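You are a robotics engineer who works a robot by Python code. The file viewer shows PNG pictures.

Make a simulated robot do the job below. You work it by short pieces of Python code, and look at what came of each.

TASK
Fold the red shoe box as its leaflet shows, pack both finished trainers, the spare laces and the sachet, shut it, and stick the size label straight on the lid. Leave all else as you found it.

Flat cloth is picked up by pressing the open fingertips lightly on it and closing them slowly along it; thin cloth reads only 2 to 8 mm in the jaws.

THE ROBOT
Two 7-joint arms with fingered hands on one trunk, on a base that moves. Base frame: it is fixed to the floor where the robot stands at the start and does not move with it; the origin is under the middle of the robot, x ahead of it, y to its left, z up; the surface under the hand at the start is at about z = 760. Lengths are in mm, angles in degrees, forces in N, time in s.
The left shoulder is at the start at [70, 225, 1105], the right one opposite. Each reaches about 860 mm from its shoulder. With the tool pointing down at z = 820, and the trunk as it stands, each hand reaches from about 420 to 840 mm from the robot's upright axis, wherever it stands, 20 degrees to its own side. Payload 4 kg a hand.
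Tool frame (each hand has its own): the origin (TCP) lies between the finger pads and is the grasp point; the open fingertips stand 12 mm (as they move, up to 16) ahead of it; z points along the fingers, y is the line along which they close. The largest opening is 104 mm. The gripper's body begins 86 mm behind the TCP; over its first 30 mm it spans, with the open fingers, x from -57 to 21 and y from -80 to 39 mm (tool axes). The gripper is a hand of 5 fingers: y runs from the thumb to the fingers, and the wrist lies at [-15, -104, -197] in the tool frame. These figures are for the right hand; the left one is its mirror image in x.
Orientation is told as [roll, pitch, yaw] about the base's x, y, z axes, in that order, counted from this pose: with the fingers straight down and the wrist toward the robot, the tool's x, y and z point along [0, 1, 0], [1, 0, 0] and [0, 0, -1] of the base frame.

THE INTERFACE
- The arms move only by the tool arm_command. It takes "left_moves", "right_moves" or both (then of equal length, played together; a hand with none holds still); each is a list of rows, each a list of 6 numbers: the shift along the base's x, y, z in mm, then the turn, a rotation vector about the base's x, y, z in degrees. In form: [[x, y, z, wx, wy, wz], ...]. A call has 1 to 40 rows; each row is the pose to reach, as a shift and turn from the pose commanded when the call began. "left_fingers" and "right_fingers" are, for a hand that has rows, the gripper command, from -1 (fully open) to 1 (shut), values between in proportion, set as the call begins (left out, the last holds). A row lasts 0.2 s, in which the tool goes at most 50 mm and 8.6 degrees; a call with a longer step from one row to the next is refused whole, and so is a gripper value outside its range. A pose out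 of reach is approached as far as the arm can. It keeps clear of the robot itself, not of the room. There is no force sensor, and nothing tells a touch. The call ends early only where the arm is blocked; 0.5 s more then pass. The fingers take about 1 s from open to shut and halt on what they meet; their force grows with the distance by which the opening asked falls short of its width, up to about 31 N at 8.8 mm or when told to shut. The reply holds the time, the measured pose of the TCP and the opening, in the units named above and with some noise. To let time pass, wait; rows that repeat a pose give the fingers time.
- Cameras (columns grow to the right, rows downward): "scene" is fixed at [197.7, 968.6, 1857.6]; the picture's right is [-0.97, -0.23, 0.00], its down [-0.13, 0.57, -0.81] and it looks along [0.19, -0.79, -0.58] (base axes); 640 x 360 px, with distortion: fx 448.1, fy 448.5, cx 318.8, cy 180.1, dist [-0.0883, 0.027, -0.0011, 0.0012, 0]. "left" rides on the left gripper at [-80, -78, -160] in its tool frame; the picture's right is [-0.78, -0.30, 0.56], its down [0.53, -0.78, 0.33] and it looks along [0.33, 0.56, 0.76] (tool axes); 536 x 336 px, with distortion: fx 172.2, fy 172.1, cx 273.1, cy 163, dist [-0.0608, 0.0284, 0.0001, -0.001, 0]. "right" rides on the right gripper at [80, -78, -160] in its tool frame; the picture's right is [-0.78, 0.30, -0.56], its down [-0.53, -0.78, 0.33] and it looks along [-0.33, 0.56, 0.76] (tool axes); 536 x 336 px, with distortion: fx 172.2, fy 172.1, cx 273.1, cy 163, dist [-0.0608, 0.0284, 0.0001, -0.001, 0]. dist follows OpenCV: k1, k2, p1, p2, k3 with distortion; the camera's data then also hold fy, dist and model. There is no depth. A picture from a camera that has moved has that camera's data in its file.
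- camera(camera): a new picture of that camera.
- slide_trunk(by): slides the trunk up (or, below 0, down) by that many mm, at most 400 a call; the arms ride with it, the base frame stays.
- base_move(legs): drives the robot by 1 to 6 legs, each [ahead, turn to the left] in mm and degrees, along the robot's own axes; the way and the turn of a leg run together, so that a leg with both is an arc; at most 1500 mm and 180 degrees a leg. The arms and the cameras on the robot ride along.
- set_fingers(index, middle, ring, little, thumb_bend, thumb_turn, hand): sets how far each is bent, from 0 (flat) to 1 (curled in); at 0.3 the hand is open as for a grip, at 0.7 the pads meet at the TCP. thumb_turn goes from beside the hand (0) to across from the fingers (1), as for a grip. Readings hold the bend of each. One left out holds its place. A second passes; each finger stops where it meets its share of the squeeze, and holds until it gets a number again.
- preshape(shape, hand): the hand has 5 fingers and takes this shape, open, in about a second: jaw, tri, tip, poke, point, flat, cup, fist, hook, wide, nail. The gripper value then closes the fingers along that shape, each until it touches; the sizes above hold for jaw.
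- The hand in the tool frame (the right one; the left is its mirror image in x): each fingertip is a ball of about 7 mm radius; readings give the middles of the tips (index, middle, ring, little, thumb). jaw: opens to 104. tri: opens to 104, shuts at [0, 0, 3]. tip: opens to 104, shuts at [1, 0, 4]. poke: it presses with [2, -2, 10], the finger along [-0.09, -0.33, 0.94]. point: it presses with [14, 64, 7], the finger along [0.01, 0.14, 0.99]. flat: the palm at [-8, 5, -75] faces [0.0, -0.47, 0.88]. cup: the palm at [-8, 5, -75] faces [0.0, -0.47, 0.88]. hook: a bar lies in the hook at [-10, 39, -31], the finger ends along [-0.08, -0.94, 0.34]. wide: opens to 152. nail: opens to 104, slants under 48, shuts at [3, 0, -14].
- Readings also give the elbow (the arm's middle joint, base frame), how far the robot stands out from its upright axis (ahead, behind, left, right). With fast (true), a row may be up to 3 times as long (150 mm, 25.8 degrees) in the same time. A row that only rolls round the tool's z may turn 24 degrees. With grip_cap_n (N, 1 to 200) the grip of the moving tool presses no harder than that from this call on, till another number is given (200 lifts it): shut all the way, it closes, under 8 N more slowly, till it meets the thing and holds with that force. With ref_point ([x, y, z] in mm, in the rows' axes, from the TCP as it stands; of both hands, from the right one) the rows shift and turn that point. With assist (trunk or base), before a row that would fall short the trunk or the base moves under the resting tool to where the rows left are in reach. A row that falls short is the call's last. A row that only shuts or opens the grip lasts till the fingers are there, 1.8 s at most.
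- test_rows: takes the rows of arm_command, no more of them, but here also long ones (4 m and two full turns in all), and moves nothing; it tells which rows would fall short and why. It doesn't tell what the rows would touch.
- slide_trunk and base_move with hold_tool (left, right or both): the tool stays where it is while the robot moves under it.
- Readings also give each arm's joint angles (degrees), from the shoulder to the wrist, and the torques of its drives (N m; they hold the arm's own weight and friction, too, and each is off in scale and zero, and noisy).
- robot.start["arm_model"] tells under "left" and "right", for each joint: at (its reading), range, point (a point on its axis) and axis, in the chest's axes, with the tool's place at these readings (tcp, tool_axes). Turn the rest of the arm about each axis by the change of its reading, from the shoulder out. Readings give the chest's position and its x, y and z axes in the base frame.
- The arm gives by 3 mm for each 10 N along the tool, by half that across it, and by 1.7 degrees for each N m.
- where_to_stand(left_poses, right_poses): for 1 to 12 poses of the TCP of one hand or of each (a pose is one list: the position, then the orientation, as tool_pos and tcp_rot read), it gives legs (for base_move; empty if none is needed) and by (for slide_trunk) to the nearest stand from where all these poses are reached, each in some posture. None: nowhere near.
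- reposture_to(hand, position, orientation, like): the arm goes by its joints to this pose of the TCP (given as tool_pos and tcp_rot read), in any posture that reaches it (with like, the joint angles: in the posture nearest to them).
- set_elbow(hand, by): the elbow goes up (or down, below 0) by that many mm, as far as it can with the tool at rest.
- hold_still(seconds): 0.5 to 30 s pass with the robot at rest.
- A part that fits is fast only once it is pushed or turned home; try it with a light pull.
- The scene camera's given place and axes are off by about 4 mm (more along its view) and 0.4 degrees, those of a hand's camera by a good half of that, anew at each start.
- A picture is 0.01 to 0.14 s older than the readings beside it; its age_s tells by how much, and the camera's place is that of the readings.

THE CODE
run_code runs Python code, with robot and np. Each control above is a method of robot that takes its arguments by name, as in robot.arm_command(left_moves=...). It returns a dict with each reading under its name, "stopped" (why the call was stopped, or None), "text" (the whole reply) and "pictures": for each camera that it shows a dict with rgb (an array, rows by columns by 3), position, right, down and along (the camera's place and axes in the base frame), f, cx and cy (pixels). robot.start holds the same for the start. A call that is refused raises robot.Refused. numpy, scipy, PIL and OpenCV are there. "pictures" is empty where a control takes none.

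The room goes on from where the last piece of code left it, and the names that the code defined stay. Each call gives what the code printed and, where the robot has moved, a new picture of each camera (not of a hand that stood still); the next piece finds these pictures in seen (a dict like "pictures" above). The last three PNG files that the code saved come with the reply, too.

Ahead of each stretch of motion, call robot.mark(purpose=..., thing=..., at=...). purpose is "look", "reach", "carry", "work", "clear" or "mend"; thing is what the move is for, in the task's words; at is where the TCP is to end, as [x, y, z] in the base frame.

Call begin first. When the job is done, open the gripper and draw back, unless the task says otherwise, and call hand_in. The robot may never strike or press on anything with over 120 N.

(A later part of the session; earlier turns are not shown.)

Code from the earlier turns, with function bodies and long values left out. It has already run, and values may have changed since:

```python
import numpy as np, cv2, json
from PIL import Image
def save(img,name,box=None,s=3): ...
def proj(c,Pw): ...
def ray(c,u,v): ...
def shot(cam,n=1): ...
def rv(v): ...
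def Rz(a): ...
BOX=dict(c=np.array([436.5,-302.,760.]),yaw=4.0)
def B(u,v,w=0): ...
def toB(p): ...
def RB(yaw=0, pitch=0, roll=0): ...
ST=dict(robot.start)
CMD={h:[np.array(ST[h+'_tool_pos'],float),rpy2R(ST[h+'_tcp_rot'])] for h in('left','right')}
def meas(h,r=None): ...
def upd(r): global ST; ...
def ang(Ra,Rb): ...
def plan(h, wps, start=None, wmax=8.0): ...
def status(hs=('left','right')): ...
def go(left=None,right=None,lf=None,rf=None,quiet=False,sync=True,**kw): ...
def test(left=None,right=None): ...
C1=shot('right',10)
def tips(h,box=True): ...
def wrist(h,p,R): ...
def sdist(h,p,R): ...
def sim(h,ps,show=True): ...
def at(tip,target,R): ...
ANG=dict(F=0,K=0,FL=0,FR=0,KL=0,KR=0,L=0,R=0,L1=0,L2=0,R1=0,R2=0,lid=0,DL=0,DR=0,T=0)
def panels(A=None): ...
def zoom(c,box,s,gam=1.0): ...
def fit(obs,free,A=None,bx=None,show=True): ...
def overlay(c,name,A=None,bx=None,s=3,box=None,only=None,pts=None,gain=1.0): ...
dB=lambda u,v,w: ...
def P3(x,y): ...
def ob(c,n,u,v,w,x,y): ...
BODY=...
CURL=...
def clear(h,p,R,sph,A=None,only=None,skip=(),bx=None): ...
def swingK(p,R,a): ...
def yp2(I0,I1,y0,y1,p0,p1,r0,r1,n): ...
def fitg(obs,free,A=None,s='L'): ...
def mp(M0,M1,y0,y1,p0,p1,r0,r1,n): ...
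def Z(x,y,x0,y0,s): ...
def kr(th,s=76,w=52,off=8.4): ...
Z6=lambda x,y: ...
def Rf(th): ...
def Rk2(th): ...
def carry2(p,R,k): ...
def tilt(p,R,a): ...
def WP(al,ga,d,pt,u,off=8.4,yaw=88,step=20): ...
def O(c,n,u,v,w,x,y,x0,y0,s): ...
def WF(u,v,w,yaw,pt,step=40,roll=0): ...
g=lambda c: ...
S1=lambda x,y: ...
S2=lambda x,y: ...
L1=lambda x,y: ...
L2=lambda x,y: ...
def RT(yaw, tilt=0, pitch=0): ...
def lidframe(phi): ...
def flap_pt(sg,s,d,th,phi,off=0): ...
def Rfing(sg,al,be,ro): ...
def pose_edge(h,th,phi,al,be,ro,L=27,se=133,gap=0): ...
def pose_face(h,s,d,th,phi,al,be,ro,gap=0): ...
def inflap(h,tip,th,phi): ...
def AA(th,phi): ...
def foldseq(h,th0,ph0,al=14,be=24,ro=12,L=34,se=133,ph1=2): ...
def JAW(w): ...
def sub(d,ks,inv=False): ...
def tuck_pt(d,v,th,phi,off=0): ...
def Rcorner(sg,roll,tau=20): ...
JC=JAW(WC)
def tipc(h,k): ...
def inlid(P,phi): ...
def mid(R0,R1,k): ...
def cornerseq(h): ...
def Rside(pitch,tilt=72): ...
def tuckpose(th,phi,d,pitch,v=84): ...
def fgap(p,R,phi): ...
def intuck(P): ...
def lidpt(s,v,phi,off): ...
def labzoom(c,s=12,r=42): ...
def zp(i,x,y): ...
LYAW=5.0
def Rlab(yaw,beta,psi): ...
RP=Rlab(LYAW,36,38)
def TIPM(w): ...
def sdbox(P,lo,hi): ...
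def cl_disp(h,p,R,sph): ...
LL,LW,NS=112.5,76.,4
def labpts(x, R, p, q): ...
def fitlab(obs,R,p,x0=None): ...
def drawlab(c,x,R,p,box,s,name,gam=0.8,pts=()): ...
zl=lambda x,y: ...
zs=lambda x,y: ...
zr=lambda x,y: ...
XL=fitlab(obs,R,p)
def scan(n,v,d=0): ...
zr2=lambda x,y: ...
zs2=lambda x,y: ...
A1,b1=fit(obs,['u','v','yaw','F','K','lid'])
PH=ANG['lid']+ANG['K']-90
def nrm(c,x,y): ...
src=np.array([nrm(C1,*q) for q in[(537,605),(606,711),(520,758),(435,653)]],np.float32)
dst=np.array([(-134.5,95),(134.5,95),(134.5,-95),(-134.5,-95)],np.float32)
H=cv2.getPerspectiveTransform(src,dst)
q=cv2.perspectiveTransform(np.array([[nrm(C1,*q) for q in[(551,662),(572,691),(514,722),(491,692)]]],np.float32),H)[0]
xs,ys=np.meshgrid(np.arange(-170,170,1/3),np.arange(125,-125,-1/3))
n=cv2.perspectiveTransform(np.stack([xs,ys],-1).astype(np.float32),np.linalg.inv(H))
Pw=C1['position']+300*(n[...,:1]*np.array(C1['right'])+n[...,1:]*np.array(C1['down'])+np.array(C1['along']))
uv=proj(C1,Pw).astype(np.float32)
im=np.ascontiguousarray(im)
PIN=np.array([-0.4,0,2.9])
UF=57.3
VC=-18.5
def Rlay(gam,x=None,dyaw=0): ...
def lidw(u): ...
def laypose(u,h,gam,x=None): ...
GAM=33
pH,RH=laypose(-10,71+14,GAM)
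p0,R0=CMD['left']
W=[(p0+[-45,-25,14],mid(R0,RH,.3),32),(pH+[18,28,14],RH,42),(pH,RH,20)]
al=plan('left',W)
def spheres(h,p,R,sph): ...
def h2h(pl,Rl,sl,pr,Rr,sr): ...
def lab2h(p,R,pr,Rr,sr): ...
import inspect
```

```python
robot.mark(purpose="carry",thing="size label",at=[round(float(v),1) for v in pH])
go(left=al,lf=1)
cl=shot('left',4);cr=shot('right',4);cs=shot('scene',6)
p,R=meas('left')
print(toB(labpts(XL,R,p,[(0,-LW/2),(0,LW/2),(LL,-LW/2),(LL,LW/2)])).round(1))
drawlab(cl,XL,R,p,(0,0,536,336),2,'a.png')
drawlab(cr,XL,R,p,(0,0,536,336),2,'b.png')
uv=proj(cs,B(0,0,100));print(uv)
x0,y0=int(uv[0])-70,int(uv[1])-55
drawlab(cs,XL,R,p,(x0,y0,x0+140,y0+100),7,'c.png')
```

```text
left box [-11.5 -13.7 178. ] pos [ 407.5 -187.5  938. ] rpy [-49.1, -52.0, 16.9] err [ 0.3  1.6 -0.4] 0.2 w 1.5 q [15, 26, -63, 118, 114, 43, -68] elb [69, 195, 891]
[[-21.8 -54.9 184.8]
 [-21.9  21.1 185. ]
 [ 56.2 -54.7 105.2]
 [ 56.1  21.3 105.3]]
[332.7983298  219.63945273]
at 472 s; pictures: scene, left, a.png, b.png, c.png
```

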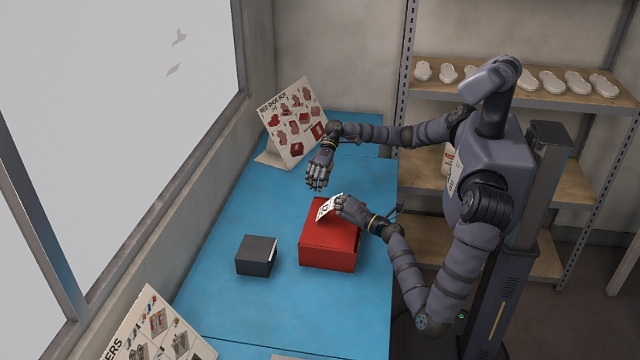

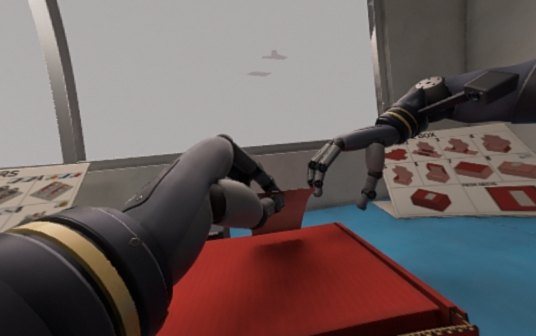

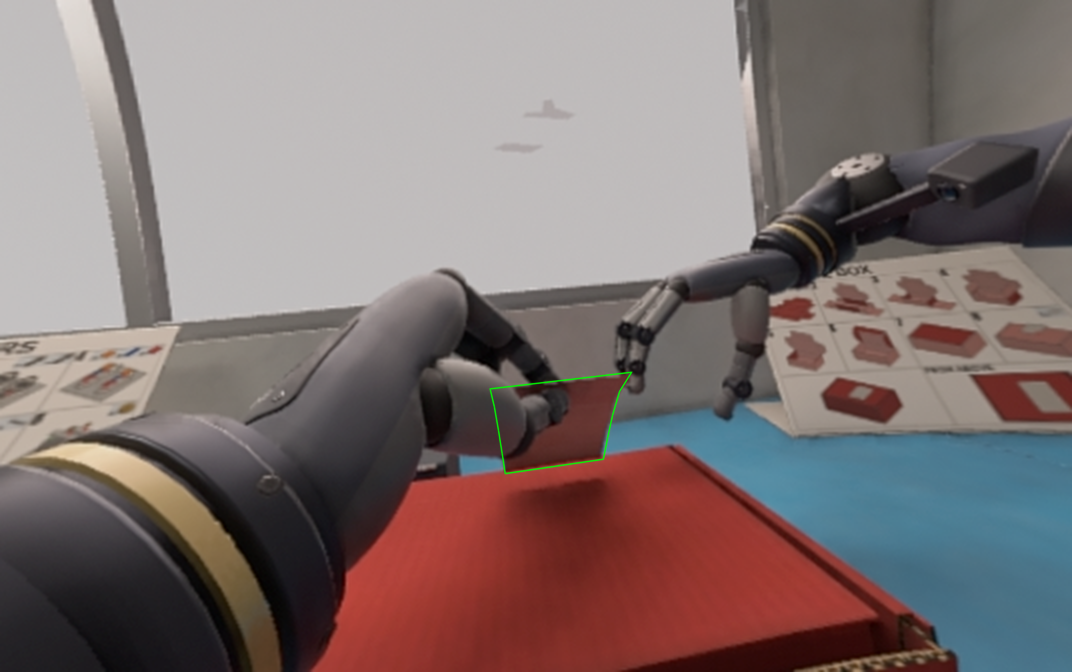

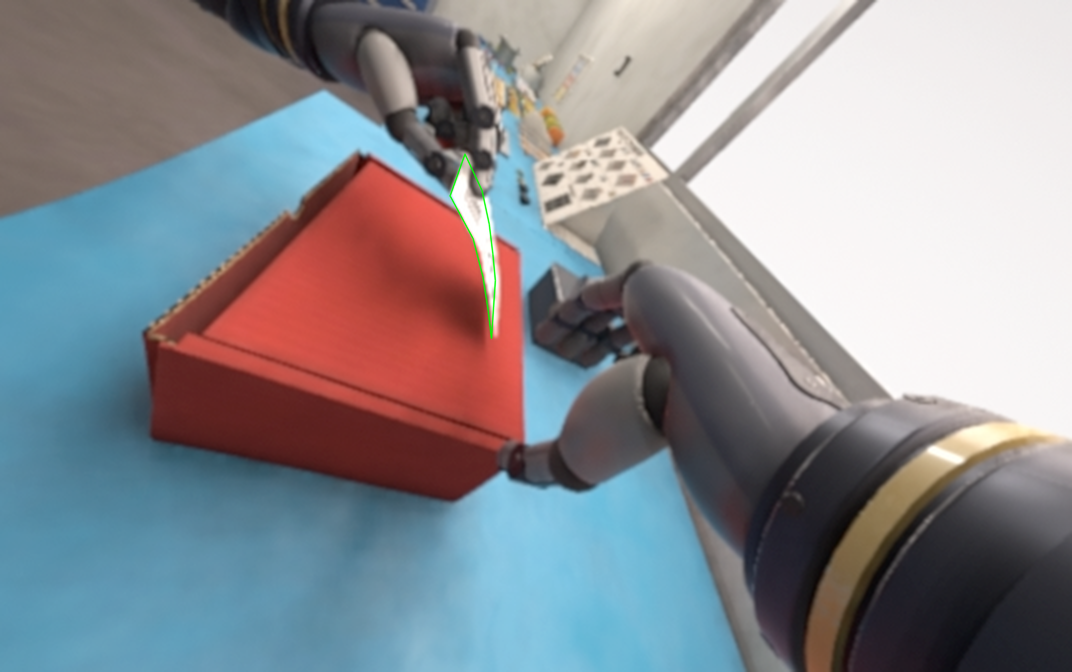

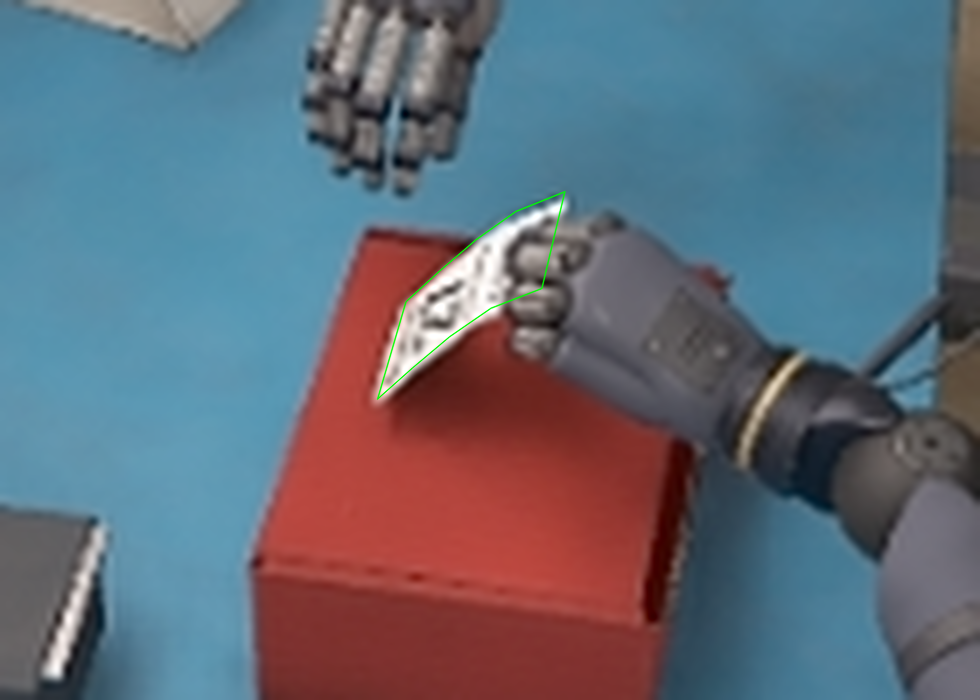

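```python
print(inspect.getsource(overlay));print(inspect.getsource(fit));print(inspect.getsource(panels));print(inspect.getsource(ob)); print(BOX,ANG)
overlay(cl,'a.png',ANG,3,(150,170,536,336))
overlay(cr,'b.png',ANG,4,(50,50,300,270))
overlay(cs,'c.png',ANG,8,(280,180,385,285))
```

```text
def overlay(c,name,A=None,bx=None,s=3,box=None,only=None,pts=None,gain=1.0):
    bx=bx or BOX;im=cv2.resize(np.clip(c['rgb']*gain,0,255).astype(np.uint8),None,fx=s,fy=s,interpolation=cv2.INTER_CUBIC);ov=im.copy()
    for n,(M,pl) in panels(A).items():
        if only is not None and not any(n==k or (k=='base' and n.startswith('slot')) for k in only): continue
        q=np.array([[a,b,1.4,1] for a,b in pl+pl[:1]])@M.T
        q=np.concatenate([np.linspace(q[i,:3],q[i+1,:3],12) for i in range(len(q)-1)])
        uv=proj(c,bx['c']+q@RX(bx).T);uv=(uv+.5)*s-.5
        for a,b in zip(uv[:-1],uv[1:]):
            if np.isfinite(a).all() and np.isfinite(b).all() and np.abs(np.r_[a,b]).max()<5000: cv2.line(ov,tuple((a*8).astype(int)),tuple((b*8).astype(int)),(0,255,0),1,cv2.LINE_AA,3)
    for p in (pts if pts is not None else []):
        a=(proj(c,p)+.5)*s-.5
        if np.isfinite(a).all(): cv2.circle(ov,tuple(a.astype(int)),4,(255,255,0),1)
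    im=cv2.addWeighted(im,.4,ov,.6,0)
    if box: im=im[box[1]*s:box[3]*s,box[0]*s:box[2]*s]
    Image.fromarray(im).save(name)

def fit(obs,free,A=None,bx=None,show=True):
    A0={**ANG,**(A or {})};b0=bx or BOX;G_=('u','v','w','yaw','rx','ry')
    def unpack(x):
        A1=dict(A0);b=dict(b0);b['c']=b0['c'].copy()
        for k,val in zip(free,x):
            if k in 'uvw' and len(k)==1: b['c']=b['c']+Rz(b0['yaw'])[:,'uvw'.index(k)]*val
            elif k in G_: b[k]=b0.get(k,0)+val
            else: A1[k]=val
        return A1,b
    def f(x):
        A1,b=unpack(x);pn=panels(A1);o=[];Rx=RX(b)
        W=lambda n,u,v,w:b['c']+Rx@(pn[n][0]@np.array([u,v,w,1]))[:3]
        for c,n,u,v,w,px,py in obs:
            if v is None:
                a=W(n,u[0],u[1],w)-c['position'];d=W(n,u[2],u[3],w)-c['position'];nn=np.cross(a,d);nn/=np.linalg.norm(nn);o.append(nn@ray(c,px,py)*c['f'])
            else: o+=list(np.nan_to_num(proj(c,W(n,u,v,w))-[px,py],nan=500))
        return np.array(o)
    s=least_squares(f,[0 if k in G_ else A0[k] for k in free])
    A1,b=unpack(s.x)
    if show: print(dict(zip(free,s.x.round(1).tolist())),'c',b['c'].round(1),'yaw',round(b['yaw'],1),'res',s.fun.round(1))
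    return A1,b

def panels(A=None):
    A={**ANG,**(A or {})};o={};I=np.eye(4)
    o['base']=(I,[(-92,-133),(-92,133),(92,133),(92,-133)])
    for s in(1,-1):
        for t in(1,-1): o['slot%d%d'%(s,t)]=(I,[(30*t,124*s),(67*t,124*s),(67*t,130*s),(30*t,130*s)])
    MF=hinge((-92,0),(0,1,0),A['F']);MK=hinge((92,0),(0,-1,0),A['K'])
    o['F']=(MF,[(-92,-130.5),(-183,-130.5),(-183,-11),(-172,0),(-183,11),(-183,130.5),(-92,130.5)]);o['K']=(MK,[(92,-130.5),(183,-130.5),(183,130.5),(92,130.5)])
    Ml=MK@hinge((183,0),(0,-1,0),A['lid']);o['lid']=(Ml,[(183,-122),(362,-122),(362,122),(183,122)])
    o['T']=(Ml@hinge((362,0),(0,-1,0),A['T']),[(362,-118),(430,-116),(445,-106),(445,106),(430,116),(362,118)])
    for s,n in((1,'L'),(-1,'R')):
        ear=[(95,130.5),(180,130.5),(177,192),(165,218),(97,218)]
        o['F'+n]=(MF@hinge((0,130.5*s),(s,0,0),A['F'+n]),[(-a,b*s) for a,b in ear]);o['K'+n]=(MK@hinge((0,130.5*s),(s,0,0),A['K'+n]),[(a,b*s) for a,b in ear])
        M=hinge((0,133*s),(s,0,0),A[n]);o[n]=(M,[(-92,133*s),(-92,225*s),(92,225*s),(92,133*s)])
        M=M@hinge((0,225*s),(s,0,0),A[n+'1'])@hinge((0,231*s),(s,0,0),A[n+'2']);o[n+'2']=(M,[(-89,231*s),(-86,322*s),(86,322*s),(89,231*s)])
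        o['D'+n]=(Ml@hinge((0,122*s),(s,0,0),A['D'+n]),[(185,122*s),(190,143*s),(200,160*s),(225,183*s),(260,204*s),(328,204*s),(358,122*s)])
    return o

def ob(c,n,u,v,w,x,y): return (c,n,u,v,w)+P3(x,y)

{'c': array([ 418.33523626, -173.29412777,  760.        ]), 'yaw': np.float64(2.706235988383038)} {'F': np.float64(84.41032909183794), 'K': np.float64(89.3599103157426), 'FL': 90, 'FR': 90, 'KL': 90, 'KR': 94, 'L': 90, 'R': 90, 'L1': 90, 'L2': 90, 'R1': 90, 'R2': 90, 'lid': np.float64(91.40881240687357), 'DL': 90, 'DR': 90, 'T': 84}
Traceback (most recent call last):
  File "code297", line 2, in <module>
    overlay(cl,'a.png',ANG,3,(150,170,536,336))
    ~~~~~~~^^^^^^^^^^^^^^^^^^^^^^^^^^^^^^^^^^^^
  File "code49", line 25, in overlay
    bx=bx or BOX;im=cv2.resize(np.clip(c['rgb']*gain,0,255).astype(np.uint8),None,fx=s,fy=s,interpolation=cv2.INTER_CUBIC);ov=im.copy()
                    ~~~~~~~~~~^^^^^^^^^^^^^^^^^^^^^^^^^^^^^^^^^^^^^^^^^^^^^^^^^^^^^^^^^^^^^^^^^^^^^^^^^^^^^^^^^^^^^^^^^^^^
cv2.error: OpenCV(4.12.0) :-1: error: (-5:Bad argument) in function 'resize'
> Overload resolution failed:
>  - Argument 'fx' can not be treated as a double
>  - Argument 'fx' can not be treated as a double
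at 472 s; pictures: none, as the robot has not moved
```

```python
on=['lid','F','L','R','K']
overlay(cl,'a.png',s=3,box=(150,170,536,336),only=on)
overlay(cr,'b.png',s=4,box=(50,50,300,270),only=on)
overlay(cs,'c.png',s=8,box=(280,180,385,285),only=on)
```

```text
at 472 s; pictures: a.png, b.png, c.png
```

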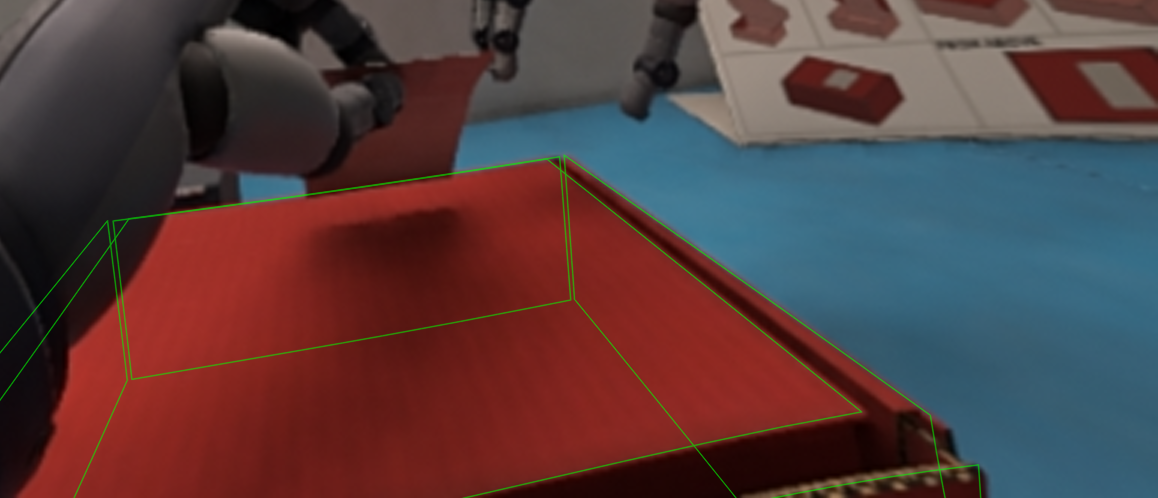

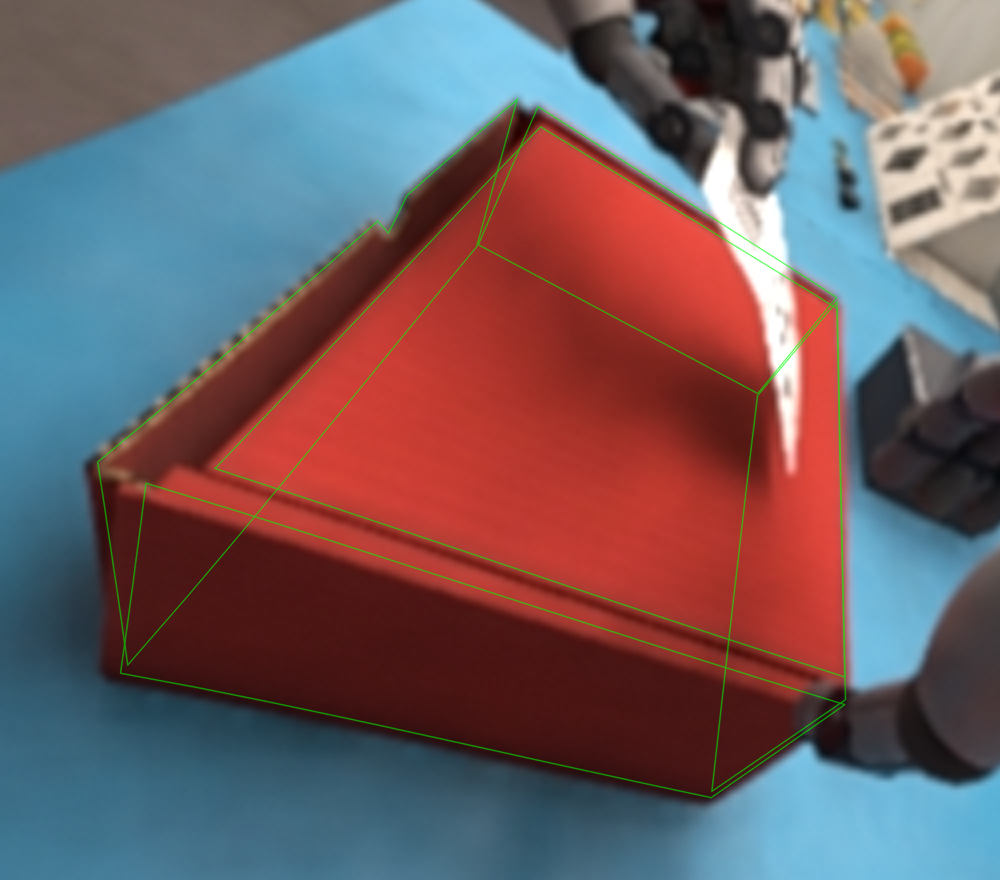

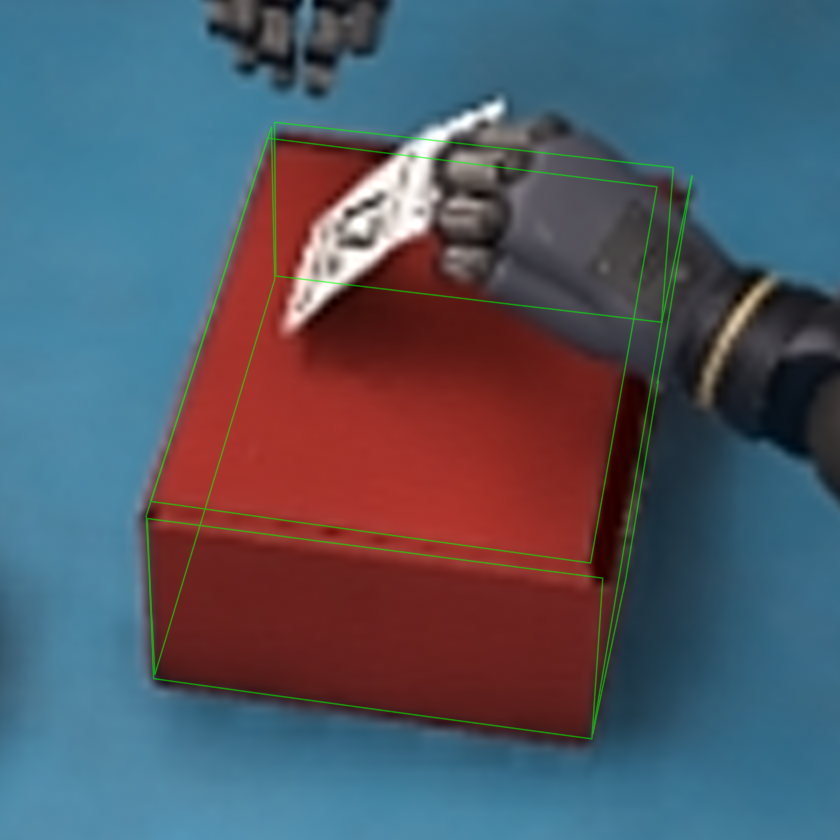

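```python
cl=shot('left',8);cr=shot('right',8);cs=shot('scene',10)
p,R=meas('left')
print(toB(cl['position']),toB(cr['position']))
a=drawlab(cl,XL,R,p,(235,175,325,245),11,'a.png',gam=0.7)
drawlab(cr,XL,R,p,(205,65,275,180),8,'b.png',gam=1.0)
drawlab(cs,XL,R,p,(305,185,355,230),18,'c.png',gam=1.0)
```

```text
[-200.18364743   10.05704855  218.1       ] [ -37.51679889 -244.40708721  267.7       ]
at 472 s; pictures: a.png, b.png, c.png
```

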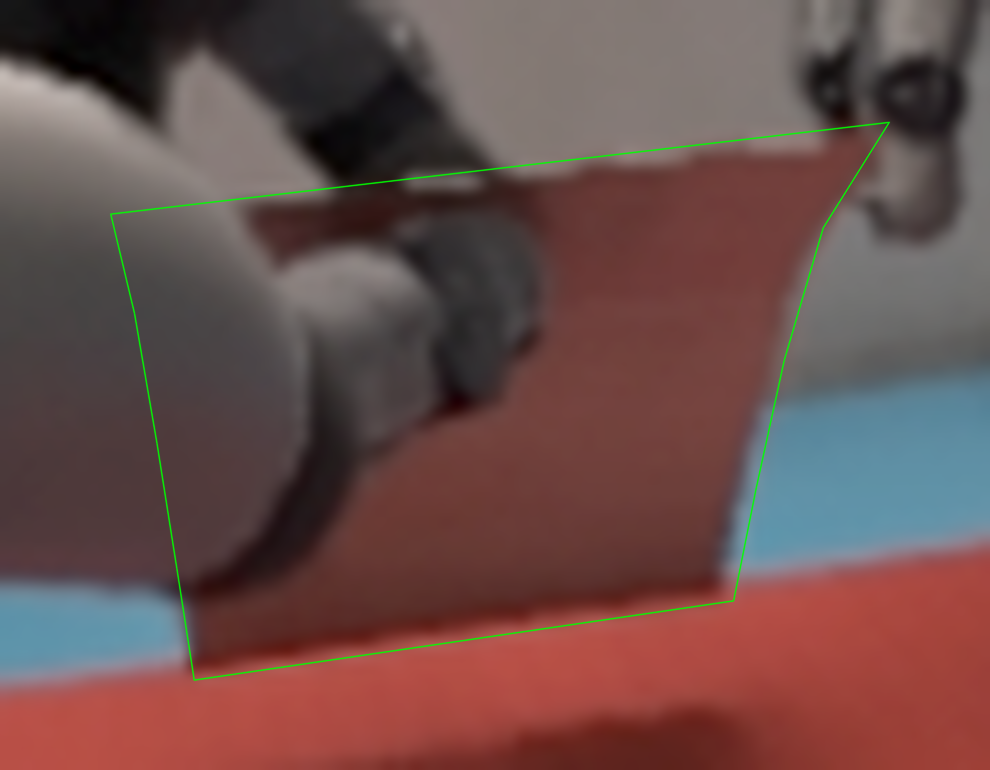

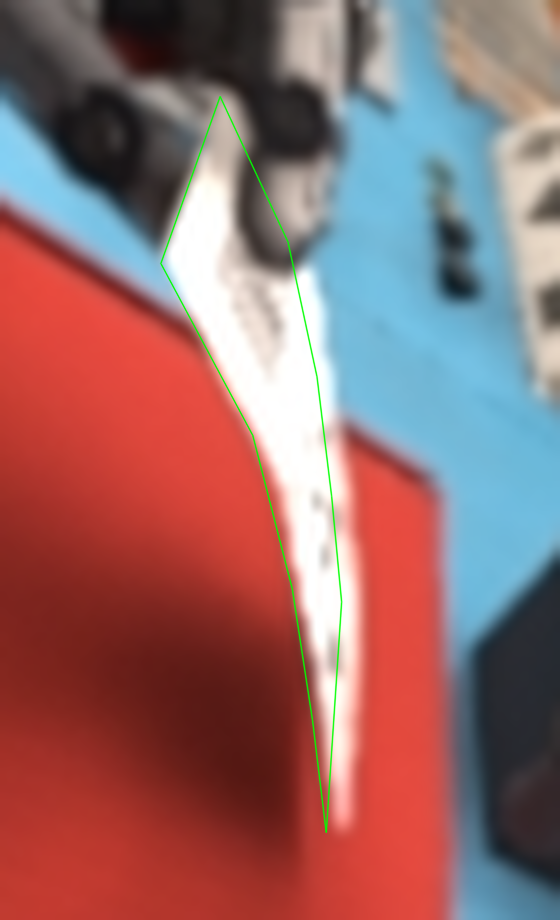

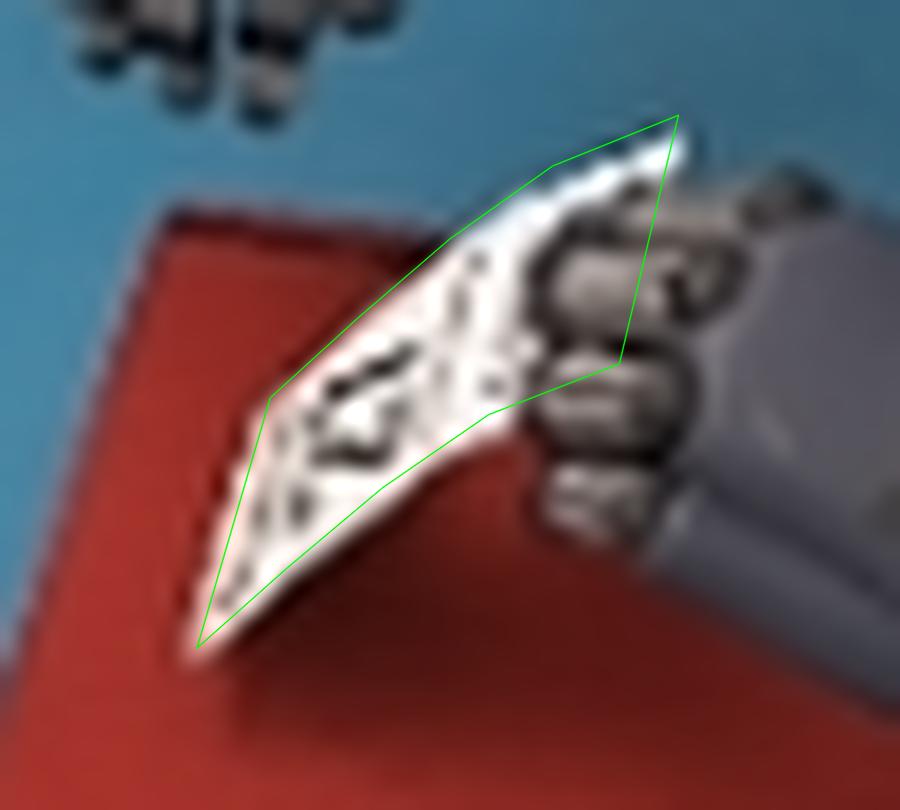

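```python
def px(box,s,X,Y): return (box[0]+(X+.5)/s-.5, box[1]+(Y+.5)/s-.5)
bl=(235,175);br=(205,65);bs=(305,185);h=LW/2
obs=[(cl,0,-h)+px(bl,11,882,138),(cl,LL,-h)+px(bl,11,724,588),(cl,LL,h)+px(bl,11,194,668),
 (cl,0,(-h,h))+px(bl,11,260,206),(cl,0,(-h,h))+px(bl,11,520,183),(cl,0,(-h,h))+px(bl,11,700,160),
 (cl,(0,LL),-h)+px(bl,11,812,240),(cl,(0,LL),-h)+px(bl,11,776,360),(cl,(0,LL),-h)+px(bl,11,745,480),
 (cr,0,-h)+px(br,8,165,262),(cr,0,h)+px(br,8,222,90),(cr,LL,-h)+px(br,8,343,832),(cr,LL,h)+px(br,8,358,600),
 (cr,(0,LL),-h)+px(br,8,262,440),(cr,(0,LL),-h)+px(br,8,305,600),(cr,(0,LL),h)+px(br,8,332,380),
 (cs,LL,h)+px(bs,18,200,648),(cs,0,-h)+px(bs,18,685,122),(cs,LL,-h)+px(bs,18,265,398)]
X2=fitlab(obs,R,p,XL)
c4=toB(labpts(X2,R,p,[(0,-h),(0,h),(LL,-h),(LL,h)]));print(c4.round(1))
e=c4[3]-c4[2];print('far edge yaw',np.degrees(np.arctan2(-e[0],e[1])),'tilt',np.degrees(np.arctan2(e[2],e[1])))
print(PIN,VC,UF,LL,LW)
```

```text
x [ 9.  -7.  -0.8 13.9  0.3 13.4  6.5  2.4] res [-0.1 -0.5  0.1 -0.1 -0.5 -0.5 -0.1 -0.7 -0.5 -0.2 -0.4  0.  -0.9  0.5
 -0.3  1.2 -0.6 -0.2 -0.6  0.1 -0.4  0.1 -0.4 -0.9 -0.3 -0.4 -0.  -0.3
 -0.3 -0.   0.1  0.7  0.4  0.2]
[[-21.9 -54.  183.9]
 [-21.5  22.  184.1]
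 [ 58.1 -54.1 106.5]
 [ 58.4  21.9 106.8]]
far edge yaw -0.24654295344601393 tilt 0.18309708517785686
[-0.4  0.   2.9] -18.5 57.3 112.5 76.0
at 472 s; pictures: none, as the robot has not moved
```

```python
print(CURL);print(BODY)
XL0=XL.copy();XL=X2.copy()
POKE={**BODY,**CURL};POKE.update(it=(2.6,0.3,3.4,7),id=(4,7,-15,8),ip=(7,16,-38,9.5))
print(POKE.keys())
PK=np.array([2,-2,10.])
def lay(u,h,gam,dv=-1.3):
    p_,R_=laypose(u,h,gam);return p_+dB(0,dv,0),R_
GAM=30.5
print(ang(Rlay(GAM),RH))
for (u,h_,gm) in [(-11,72,GAM),(-19,63,GAM),(-26,52,GAM),(-31,42,GAM),(-34.5,33,GAM),(-36.8,25,GAM),(-36.8,25,33),(-36.8,25,36)]:
    p_,R_=lay(u,h_,gm);print(u,h_,gm,round(np.hypot(UF-u,h_),1),clear('left',p_,R_,TIPM(1.5)),toB(p_).round(1))
RK=RB(80,22,0)
for tgt in [(43,-18.5,120),(43,-18.5,93.3)]:
    pr=at(PK,B(*tgt),RK);print(tgt,h2h(p_,R_,TIPM(1.5),pr,RK,POKE),clear('right',pr,RK,{k:v for k,v in POKE.items() if k!='it'}))
```

```text
{'p1': (8, 32, -38, 9), 'p2': (-9, 32, -38, 9), 'p3': (-26, 30, -44, 9), 'p4': (-42, 24, -55, 9), 'd1': (5, 10, -32, 8), 'd2': (-9, 10, -32, 8), 'd3': (-25, 8, -38, 8), 'd4': (-38, 5, -48, 8), 't1': (3, -3, -47, 7), 't2': (-9, -3, -47, 7)}
{'k1': (12, 25, -85, 12), 'k2': (-7, 27, -88, 12), 'k3': (-27, 25, -92, 12), 'k4': (-46, 18, -98, 12), 'h1': (0, -15, -115, 24), 'h2': (-35, -15, -118, 24), 'h3': (-15, -60, -152, 40), 'wr': (-15, -104, -197, 45), 'tb': (3, -50, -100, 22), 'tm': (2, -55, -60, 16), 'cam': (80, -78, -160, 24)}
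dict_keys(['k1', 'k2', 'k3', 'k4', 'h1', 'h2', 'h3', 'wr', 'tb', 'tm', 'cam', 'p1', 'p2', 'p3', 'p4', 'd1', 'd2', 'd3', 'd4', 't1', 't2', 'it', 'id', 'ip'])
0.38855329761060603
-11 72 30.5 99.2 (52, 'h3', 'F') [-12.8 -17.4 165.4]
-19 63 30.5 98.9 (47, 'tm', 'lid') [-20.8 -17.4 156.3]
-26 52 30.5 98.2 (36, 'tm', 'T') [-27.8 -17.4 145.2]
-31 42 30.5 97.8 (25, 'tm', 'F') [-32.8 -17.4 135.1]
-34.5 33 30.5 97.6 (16, 'tm', 'F') [-36.3 -17.4 126.1]
-36.8 25 30.5 97.4 (7, 'tm', 'F') [-38.6 -17.4 118. ]
-36.8 25 33 97.4 (10, 'tm', 'F') [-38.6 -17.4 118.1]
-36.8 25 36 97.4 (12, 'tt', 'lid') [-38.5 -17.4 118.2]
(43, -18.5, 120) (60, 'it', 'it') (46, 'id', 'lid')
(43, -18.5, 93.3) (56, 'id', 'ip') (19, 'id', 'lid')
at 472 s; pictures: none, as the robot has not moved
```

```python
robot.mark(purpose="reach",thing="size label (far end, to press it)",at=[round(float(v),1) for v in at(PK,B(43,VC,116),RK)])
upd(robot.preshape(shape='poke',hand='right'))
print(ST['right_fingertips'])
path=[lay(-10.6,77,30.5),lay(-10.8,71,30.5),lay(-19,62.3,30.5),lay(-26,51.5,31),lay(-31,42,31.5),lay(-34.5,33,32.5),lay(-36,27.5,33),lay(-36.5,25,33)]
pr=at(PK,B(43,VC,116),RK)
p0=CMD['right'][0]
rp=[(p0+(pr-p0)*np.array([s,s,s**2]),RK) for s in (0.03,0.1,0.22,0.4,0.6,0.8,0.94,1)]
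robot.mark(purpose="carry",thing="size label",at=[round(float(v),1) for v in path[-1][0]])
go(left=path,right=rp)
cl=shot('left',6);cr=shot('right',6);cs=shot('scene',8)
def drawflat(c,box,s,name,gam=0.8,uc=UF-LL/2,vc=VC,yaw=0):
    im=np.ascontiguousarray(zoom(c,box,s,gam));Rq=Rz(yaw)[:2,:2]
    for l in [[(-LL/2,-LW/2),(LL/2,-LW/2),(LL/2,LW/2),(-LL/2,LW/2),(-LL/2,-LW/2)]]:
        q=np.concatenate([np.linspace(l[i],l[i+1],10) for i in range(len(l)-1)])@Rq.T+[uc,vc]
        P=np.array([B(a,b,lidw(a)) for a,b in q])
        uv=(proj(c,P)-box[:2]+.5)*s-.5;cv2.polylines(im,[(uv*8).astype(np.int32)],False,(0,255,0),1,cv2.LINE_AA,3)
    Image.fromarray(im).save(name)
drawflat(cl,(0,0,536,336),2,'a.png');drawflat(cr,(0,0,536,336),2,'b.png');drawflat(cs,(290,180,380,270),9,'c.png',1.0)
```

```text
[[1.3, 2.4, 2.8], [-8.9, -2.8, -44.3], [-24.8, -6.9, -51.0], [-39.5, -9.3, -53.8], [10.7, 1.0, -39.0]]
left box [-37.6 -16.1 116.8] pos [ 381.5 -191.2  876.8] rpy [-48.3, -49.3, 16.7] err [ 0.6  1.3 -1.3] 0.2 w 0.2 q [9, 25, -66, 113, 103, 43, -59] elb [39, 189, 878]
right box [ 42.8 -20.8 125.7] pos [ 462.1 -192.   885.7] rpy [0.2, -22.1, 82.7] err [-1.8 -0.  -0.3] 0.2 w 0.0 q [36, 34, -38, 96, 90, -61, -48] elb [217, -549, 965]
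at 476 s; pictures: scene, right, left, a.png, b.png, c.png
```

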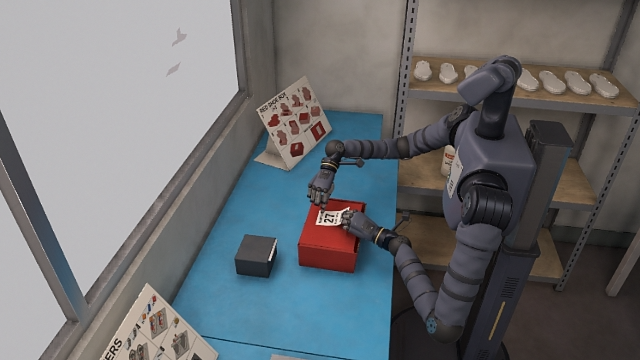

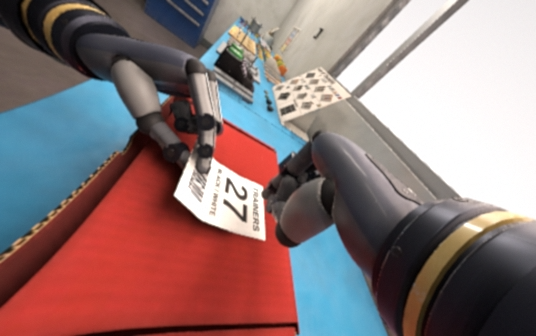

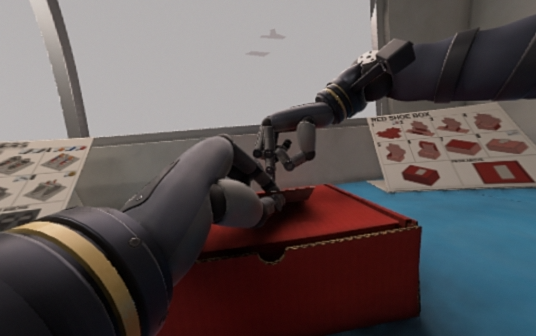

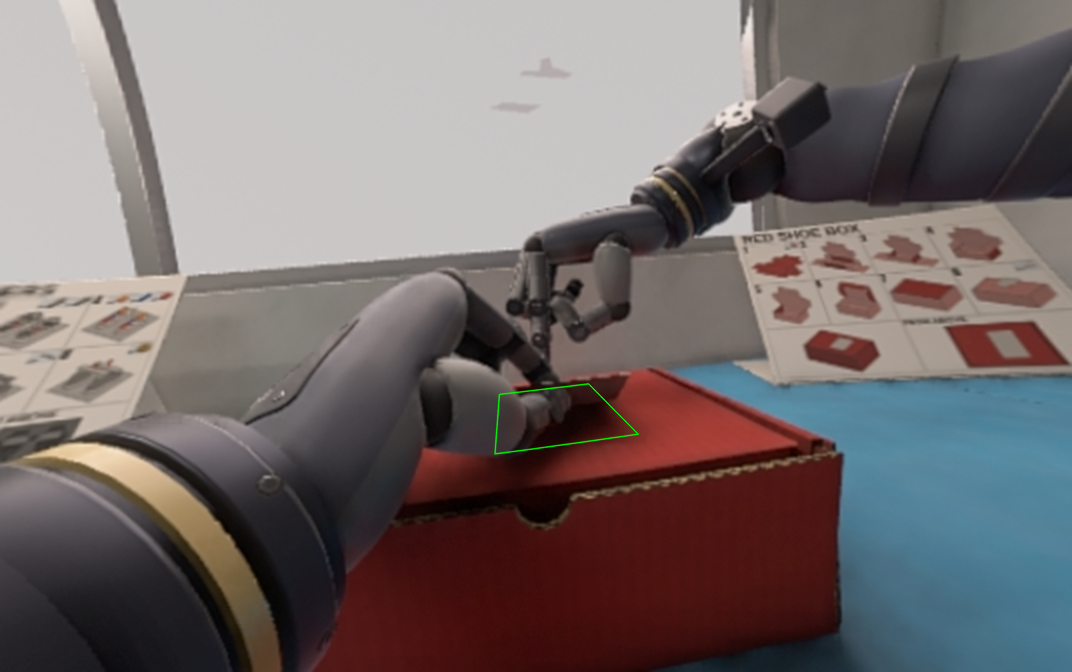

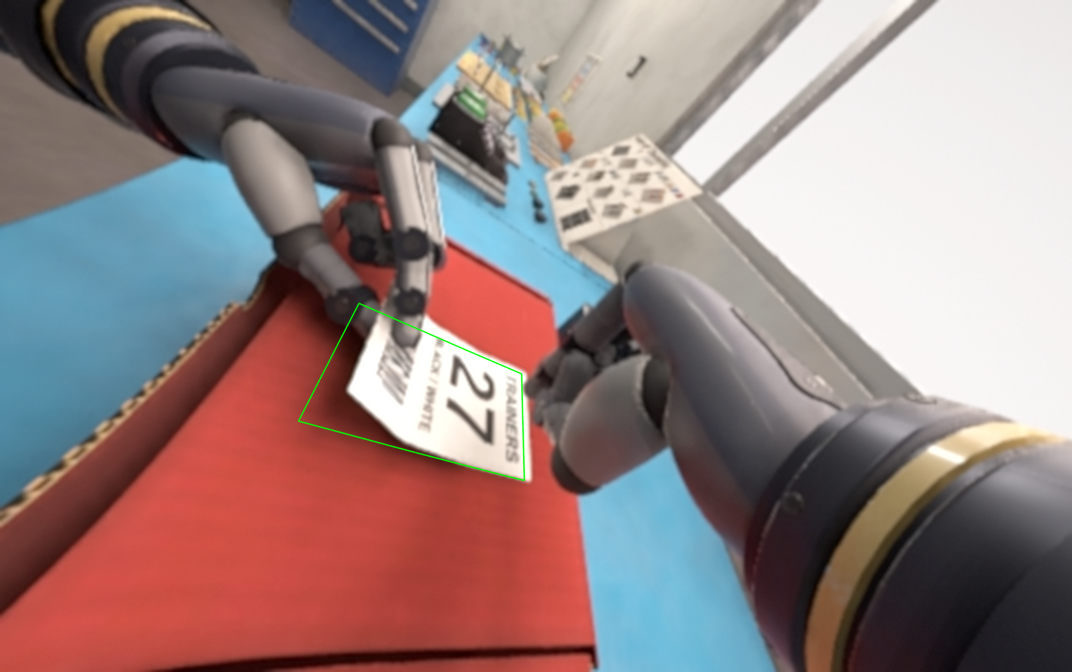

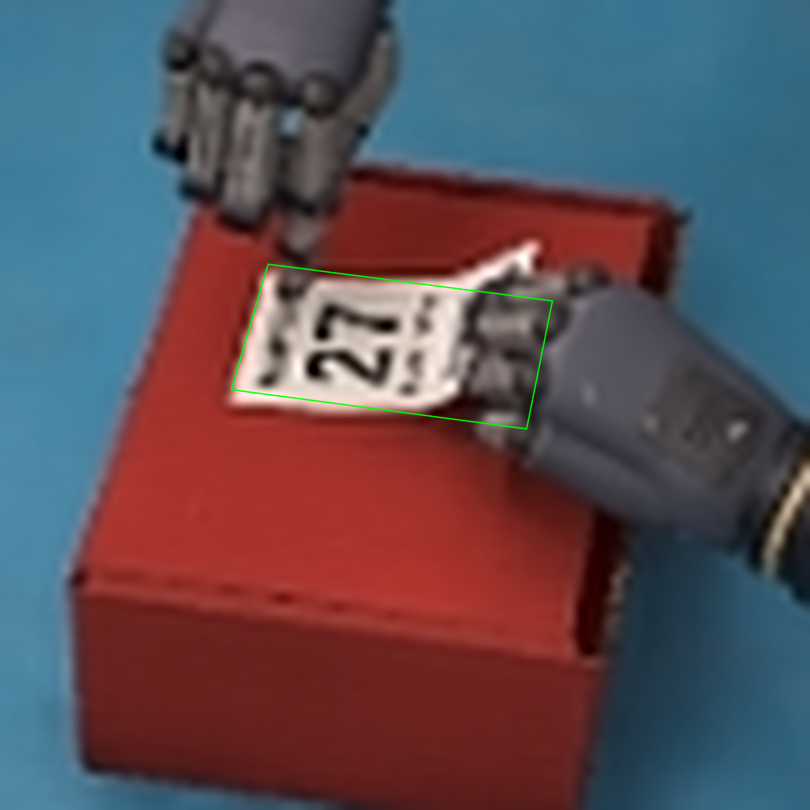

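```python
def topbox(c,w,ur=(-110,110),vr=(-145,145),s=3.5,name='a.png',gam=0.9,marks=True):
    us=np.arange(ur[1],ur[0],-1/s);vs=np.arange(vr[1],vr[0],-1/s);U,V=np.meshgrid(us,vs,indexing='ij')
    Wm=np.vectorize(lidw)(us)[:,None]+0*U if w is None else np.full_like(U,w)
    P=BOX['c']+np.stack([U,V,Wm],-1)@Rz(BOX['yaw']).T
    uv=np.nan_to_num(proj(c,P),nan=-10).astype(np.float32)
    im=cv2.remap(c['rgb'],uv[...,0],uv[...,1],cv2.INTER_CUBIC);im=np.ascontiguousarray((255*(im/255)**gam).astype(np.uint8))
    f=lambda u,v:(int(round((vr[1]-v)*s)),int(round((ur[1]-u)*s)))
    if marks:
        ov=im.copy()
        cv2.rectangle(ov,f(UF,VC+38),f(UF-LL,VC-38),(0,255,0),1);cv2.rectangle(ov,f(93,122),f(-86,-122),(255,255,0),1)
        im=cv2.addWeighted(im,.4,ov,.6,0)
    Image.fromarray(im).save(name);return im
topbox(cr,None,name='a.png');topbox(cs,None,name='b.png');save(cr['rgb'],'c.png',(160,130,300,260),7)
print(tips('left'),tips('right'))
```

```text
[[-32.6 -18.3 120. ]
 [-75.1  26.2 136.5]
 [-74.6  41.3 129.8]
 [-73.6  53.8 125.7]
 [-39.1 -19.1 113.2]] [[ 41.  -21.1 123.5]
 [ 47.3 -43.6 167.9]
 [ 62.9 -52.  173.9]
 [ 74.5 -58.3 179.7]
 [ 34.8 -37.8 163.7]]
at 476 s; pictures: a.png, b.png, c.png
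```

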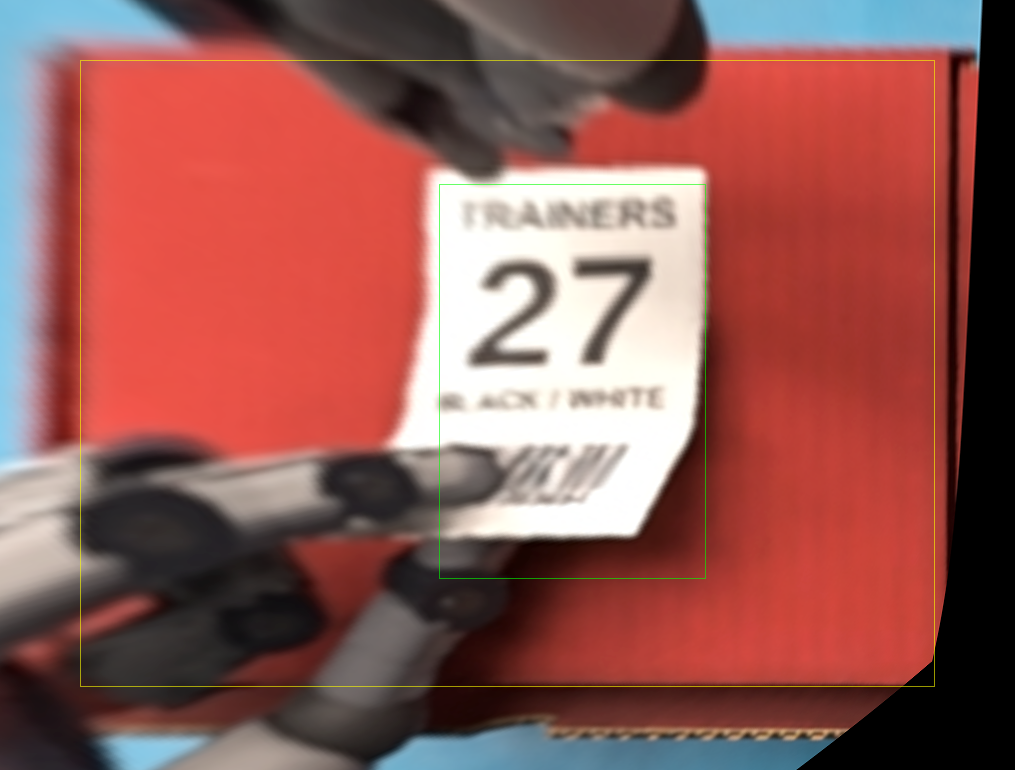

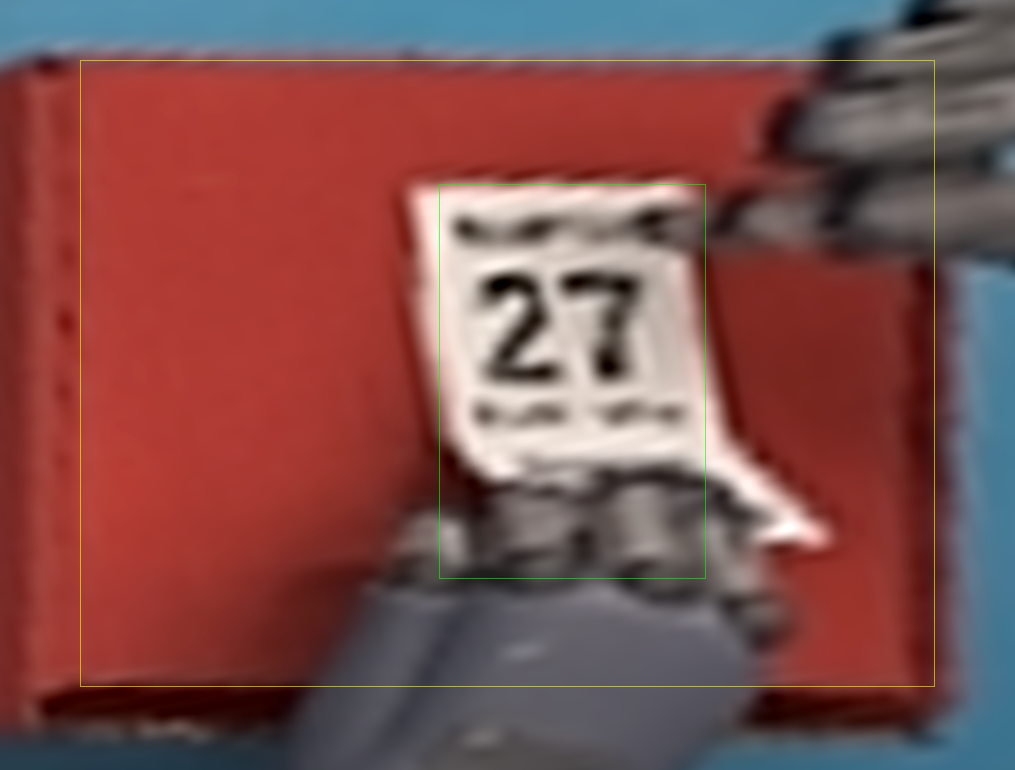

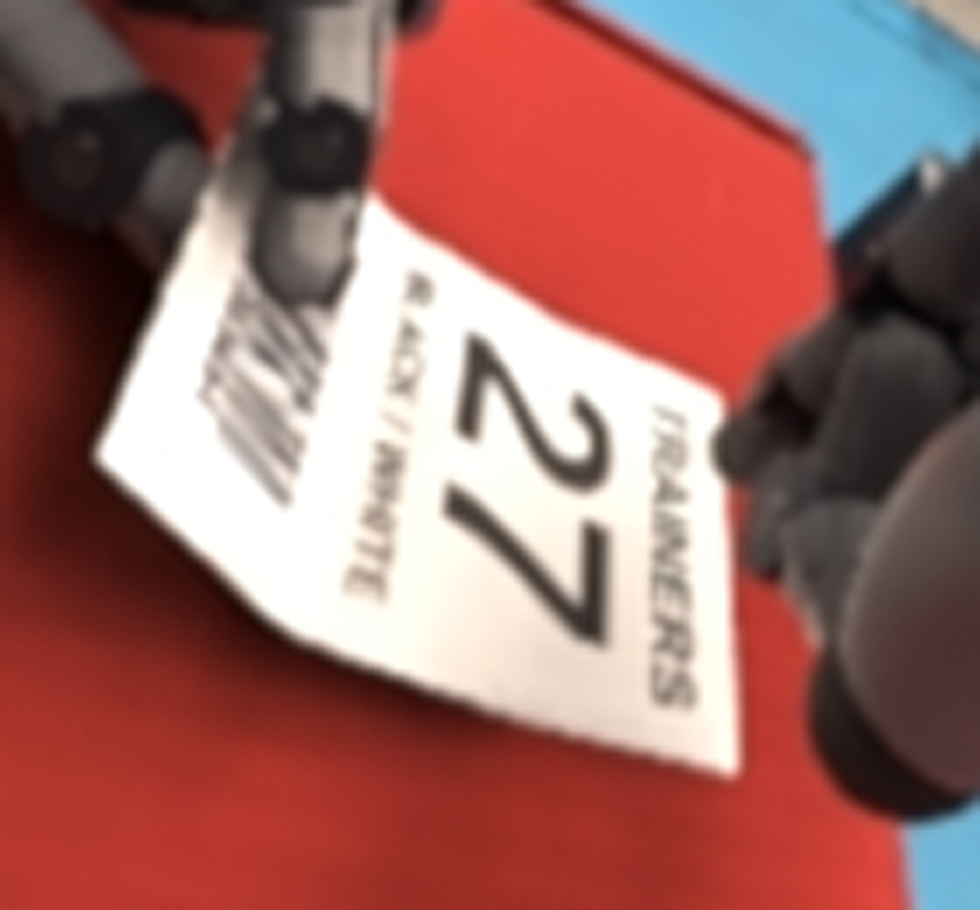

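```python
def pk(u,v,dw,R=None):
    R=RK if R is None else R
    return at(np.array([1.3,2.4,2.8]),B(u+1.8,v,lidw(u)+7+dw),R),R
t0=np.array(ST['right_joint torques']) if 'right_joint torques' in ST else None
print([k for k in ST if k.startswith('right')])
robot.mark(purpose="work",thing="size label (press the far end on)",at=[round(float(v),1) for v in pk(45,VC,-5)[0]])
go(right=[pk(44,VC,10),pk(45,VC,2),pk(45,VC,-2),pk(45,VC,-5)])
print(tips('right'))
cr=shot('right',4);cl=shot('left',4)
topbox(cr,None,name='a.png');save(cl['rgb'],'b.png',(200,130,440,290),4)
```

```text
['right_tool_pos', 'right_tcp_rot', 'right_gripper_width', 'right_shape', 'right_bend', 'right_fingertips', 'right_joint angles', 'right_joint torques', 'right_elbow', "right joints allow a turn about the tool's z of"]
right box [ 45.6 -22.1 101.4] pos [ 464.9 -193.2  861.4] rpy [-0.1, -22.4, 82.7] err [-1.9 -0.1  4.5] 0.4 w 0.0 q [34, 33, -38, 93, 90, -60, -52] elb [207, -544, 956]
[[ 43.2 -20.6  98.7]
 [ 49.8 -45.1 143.5]
 [ 65.3 -53.5 149.6]
 [ 76.9 -59.9 155.4]
 [ 37.3 -39.3 139.2]]
at 477 s; pictures: scene, right, a.png, b.png
```

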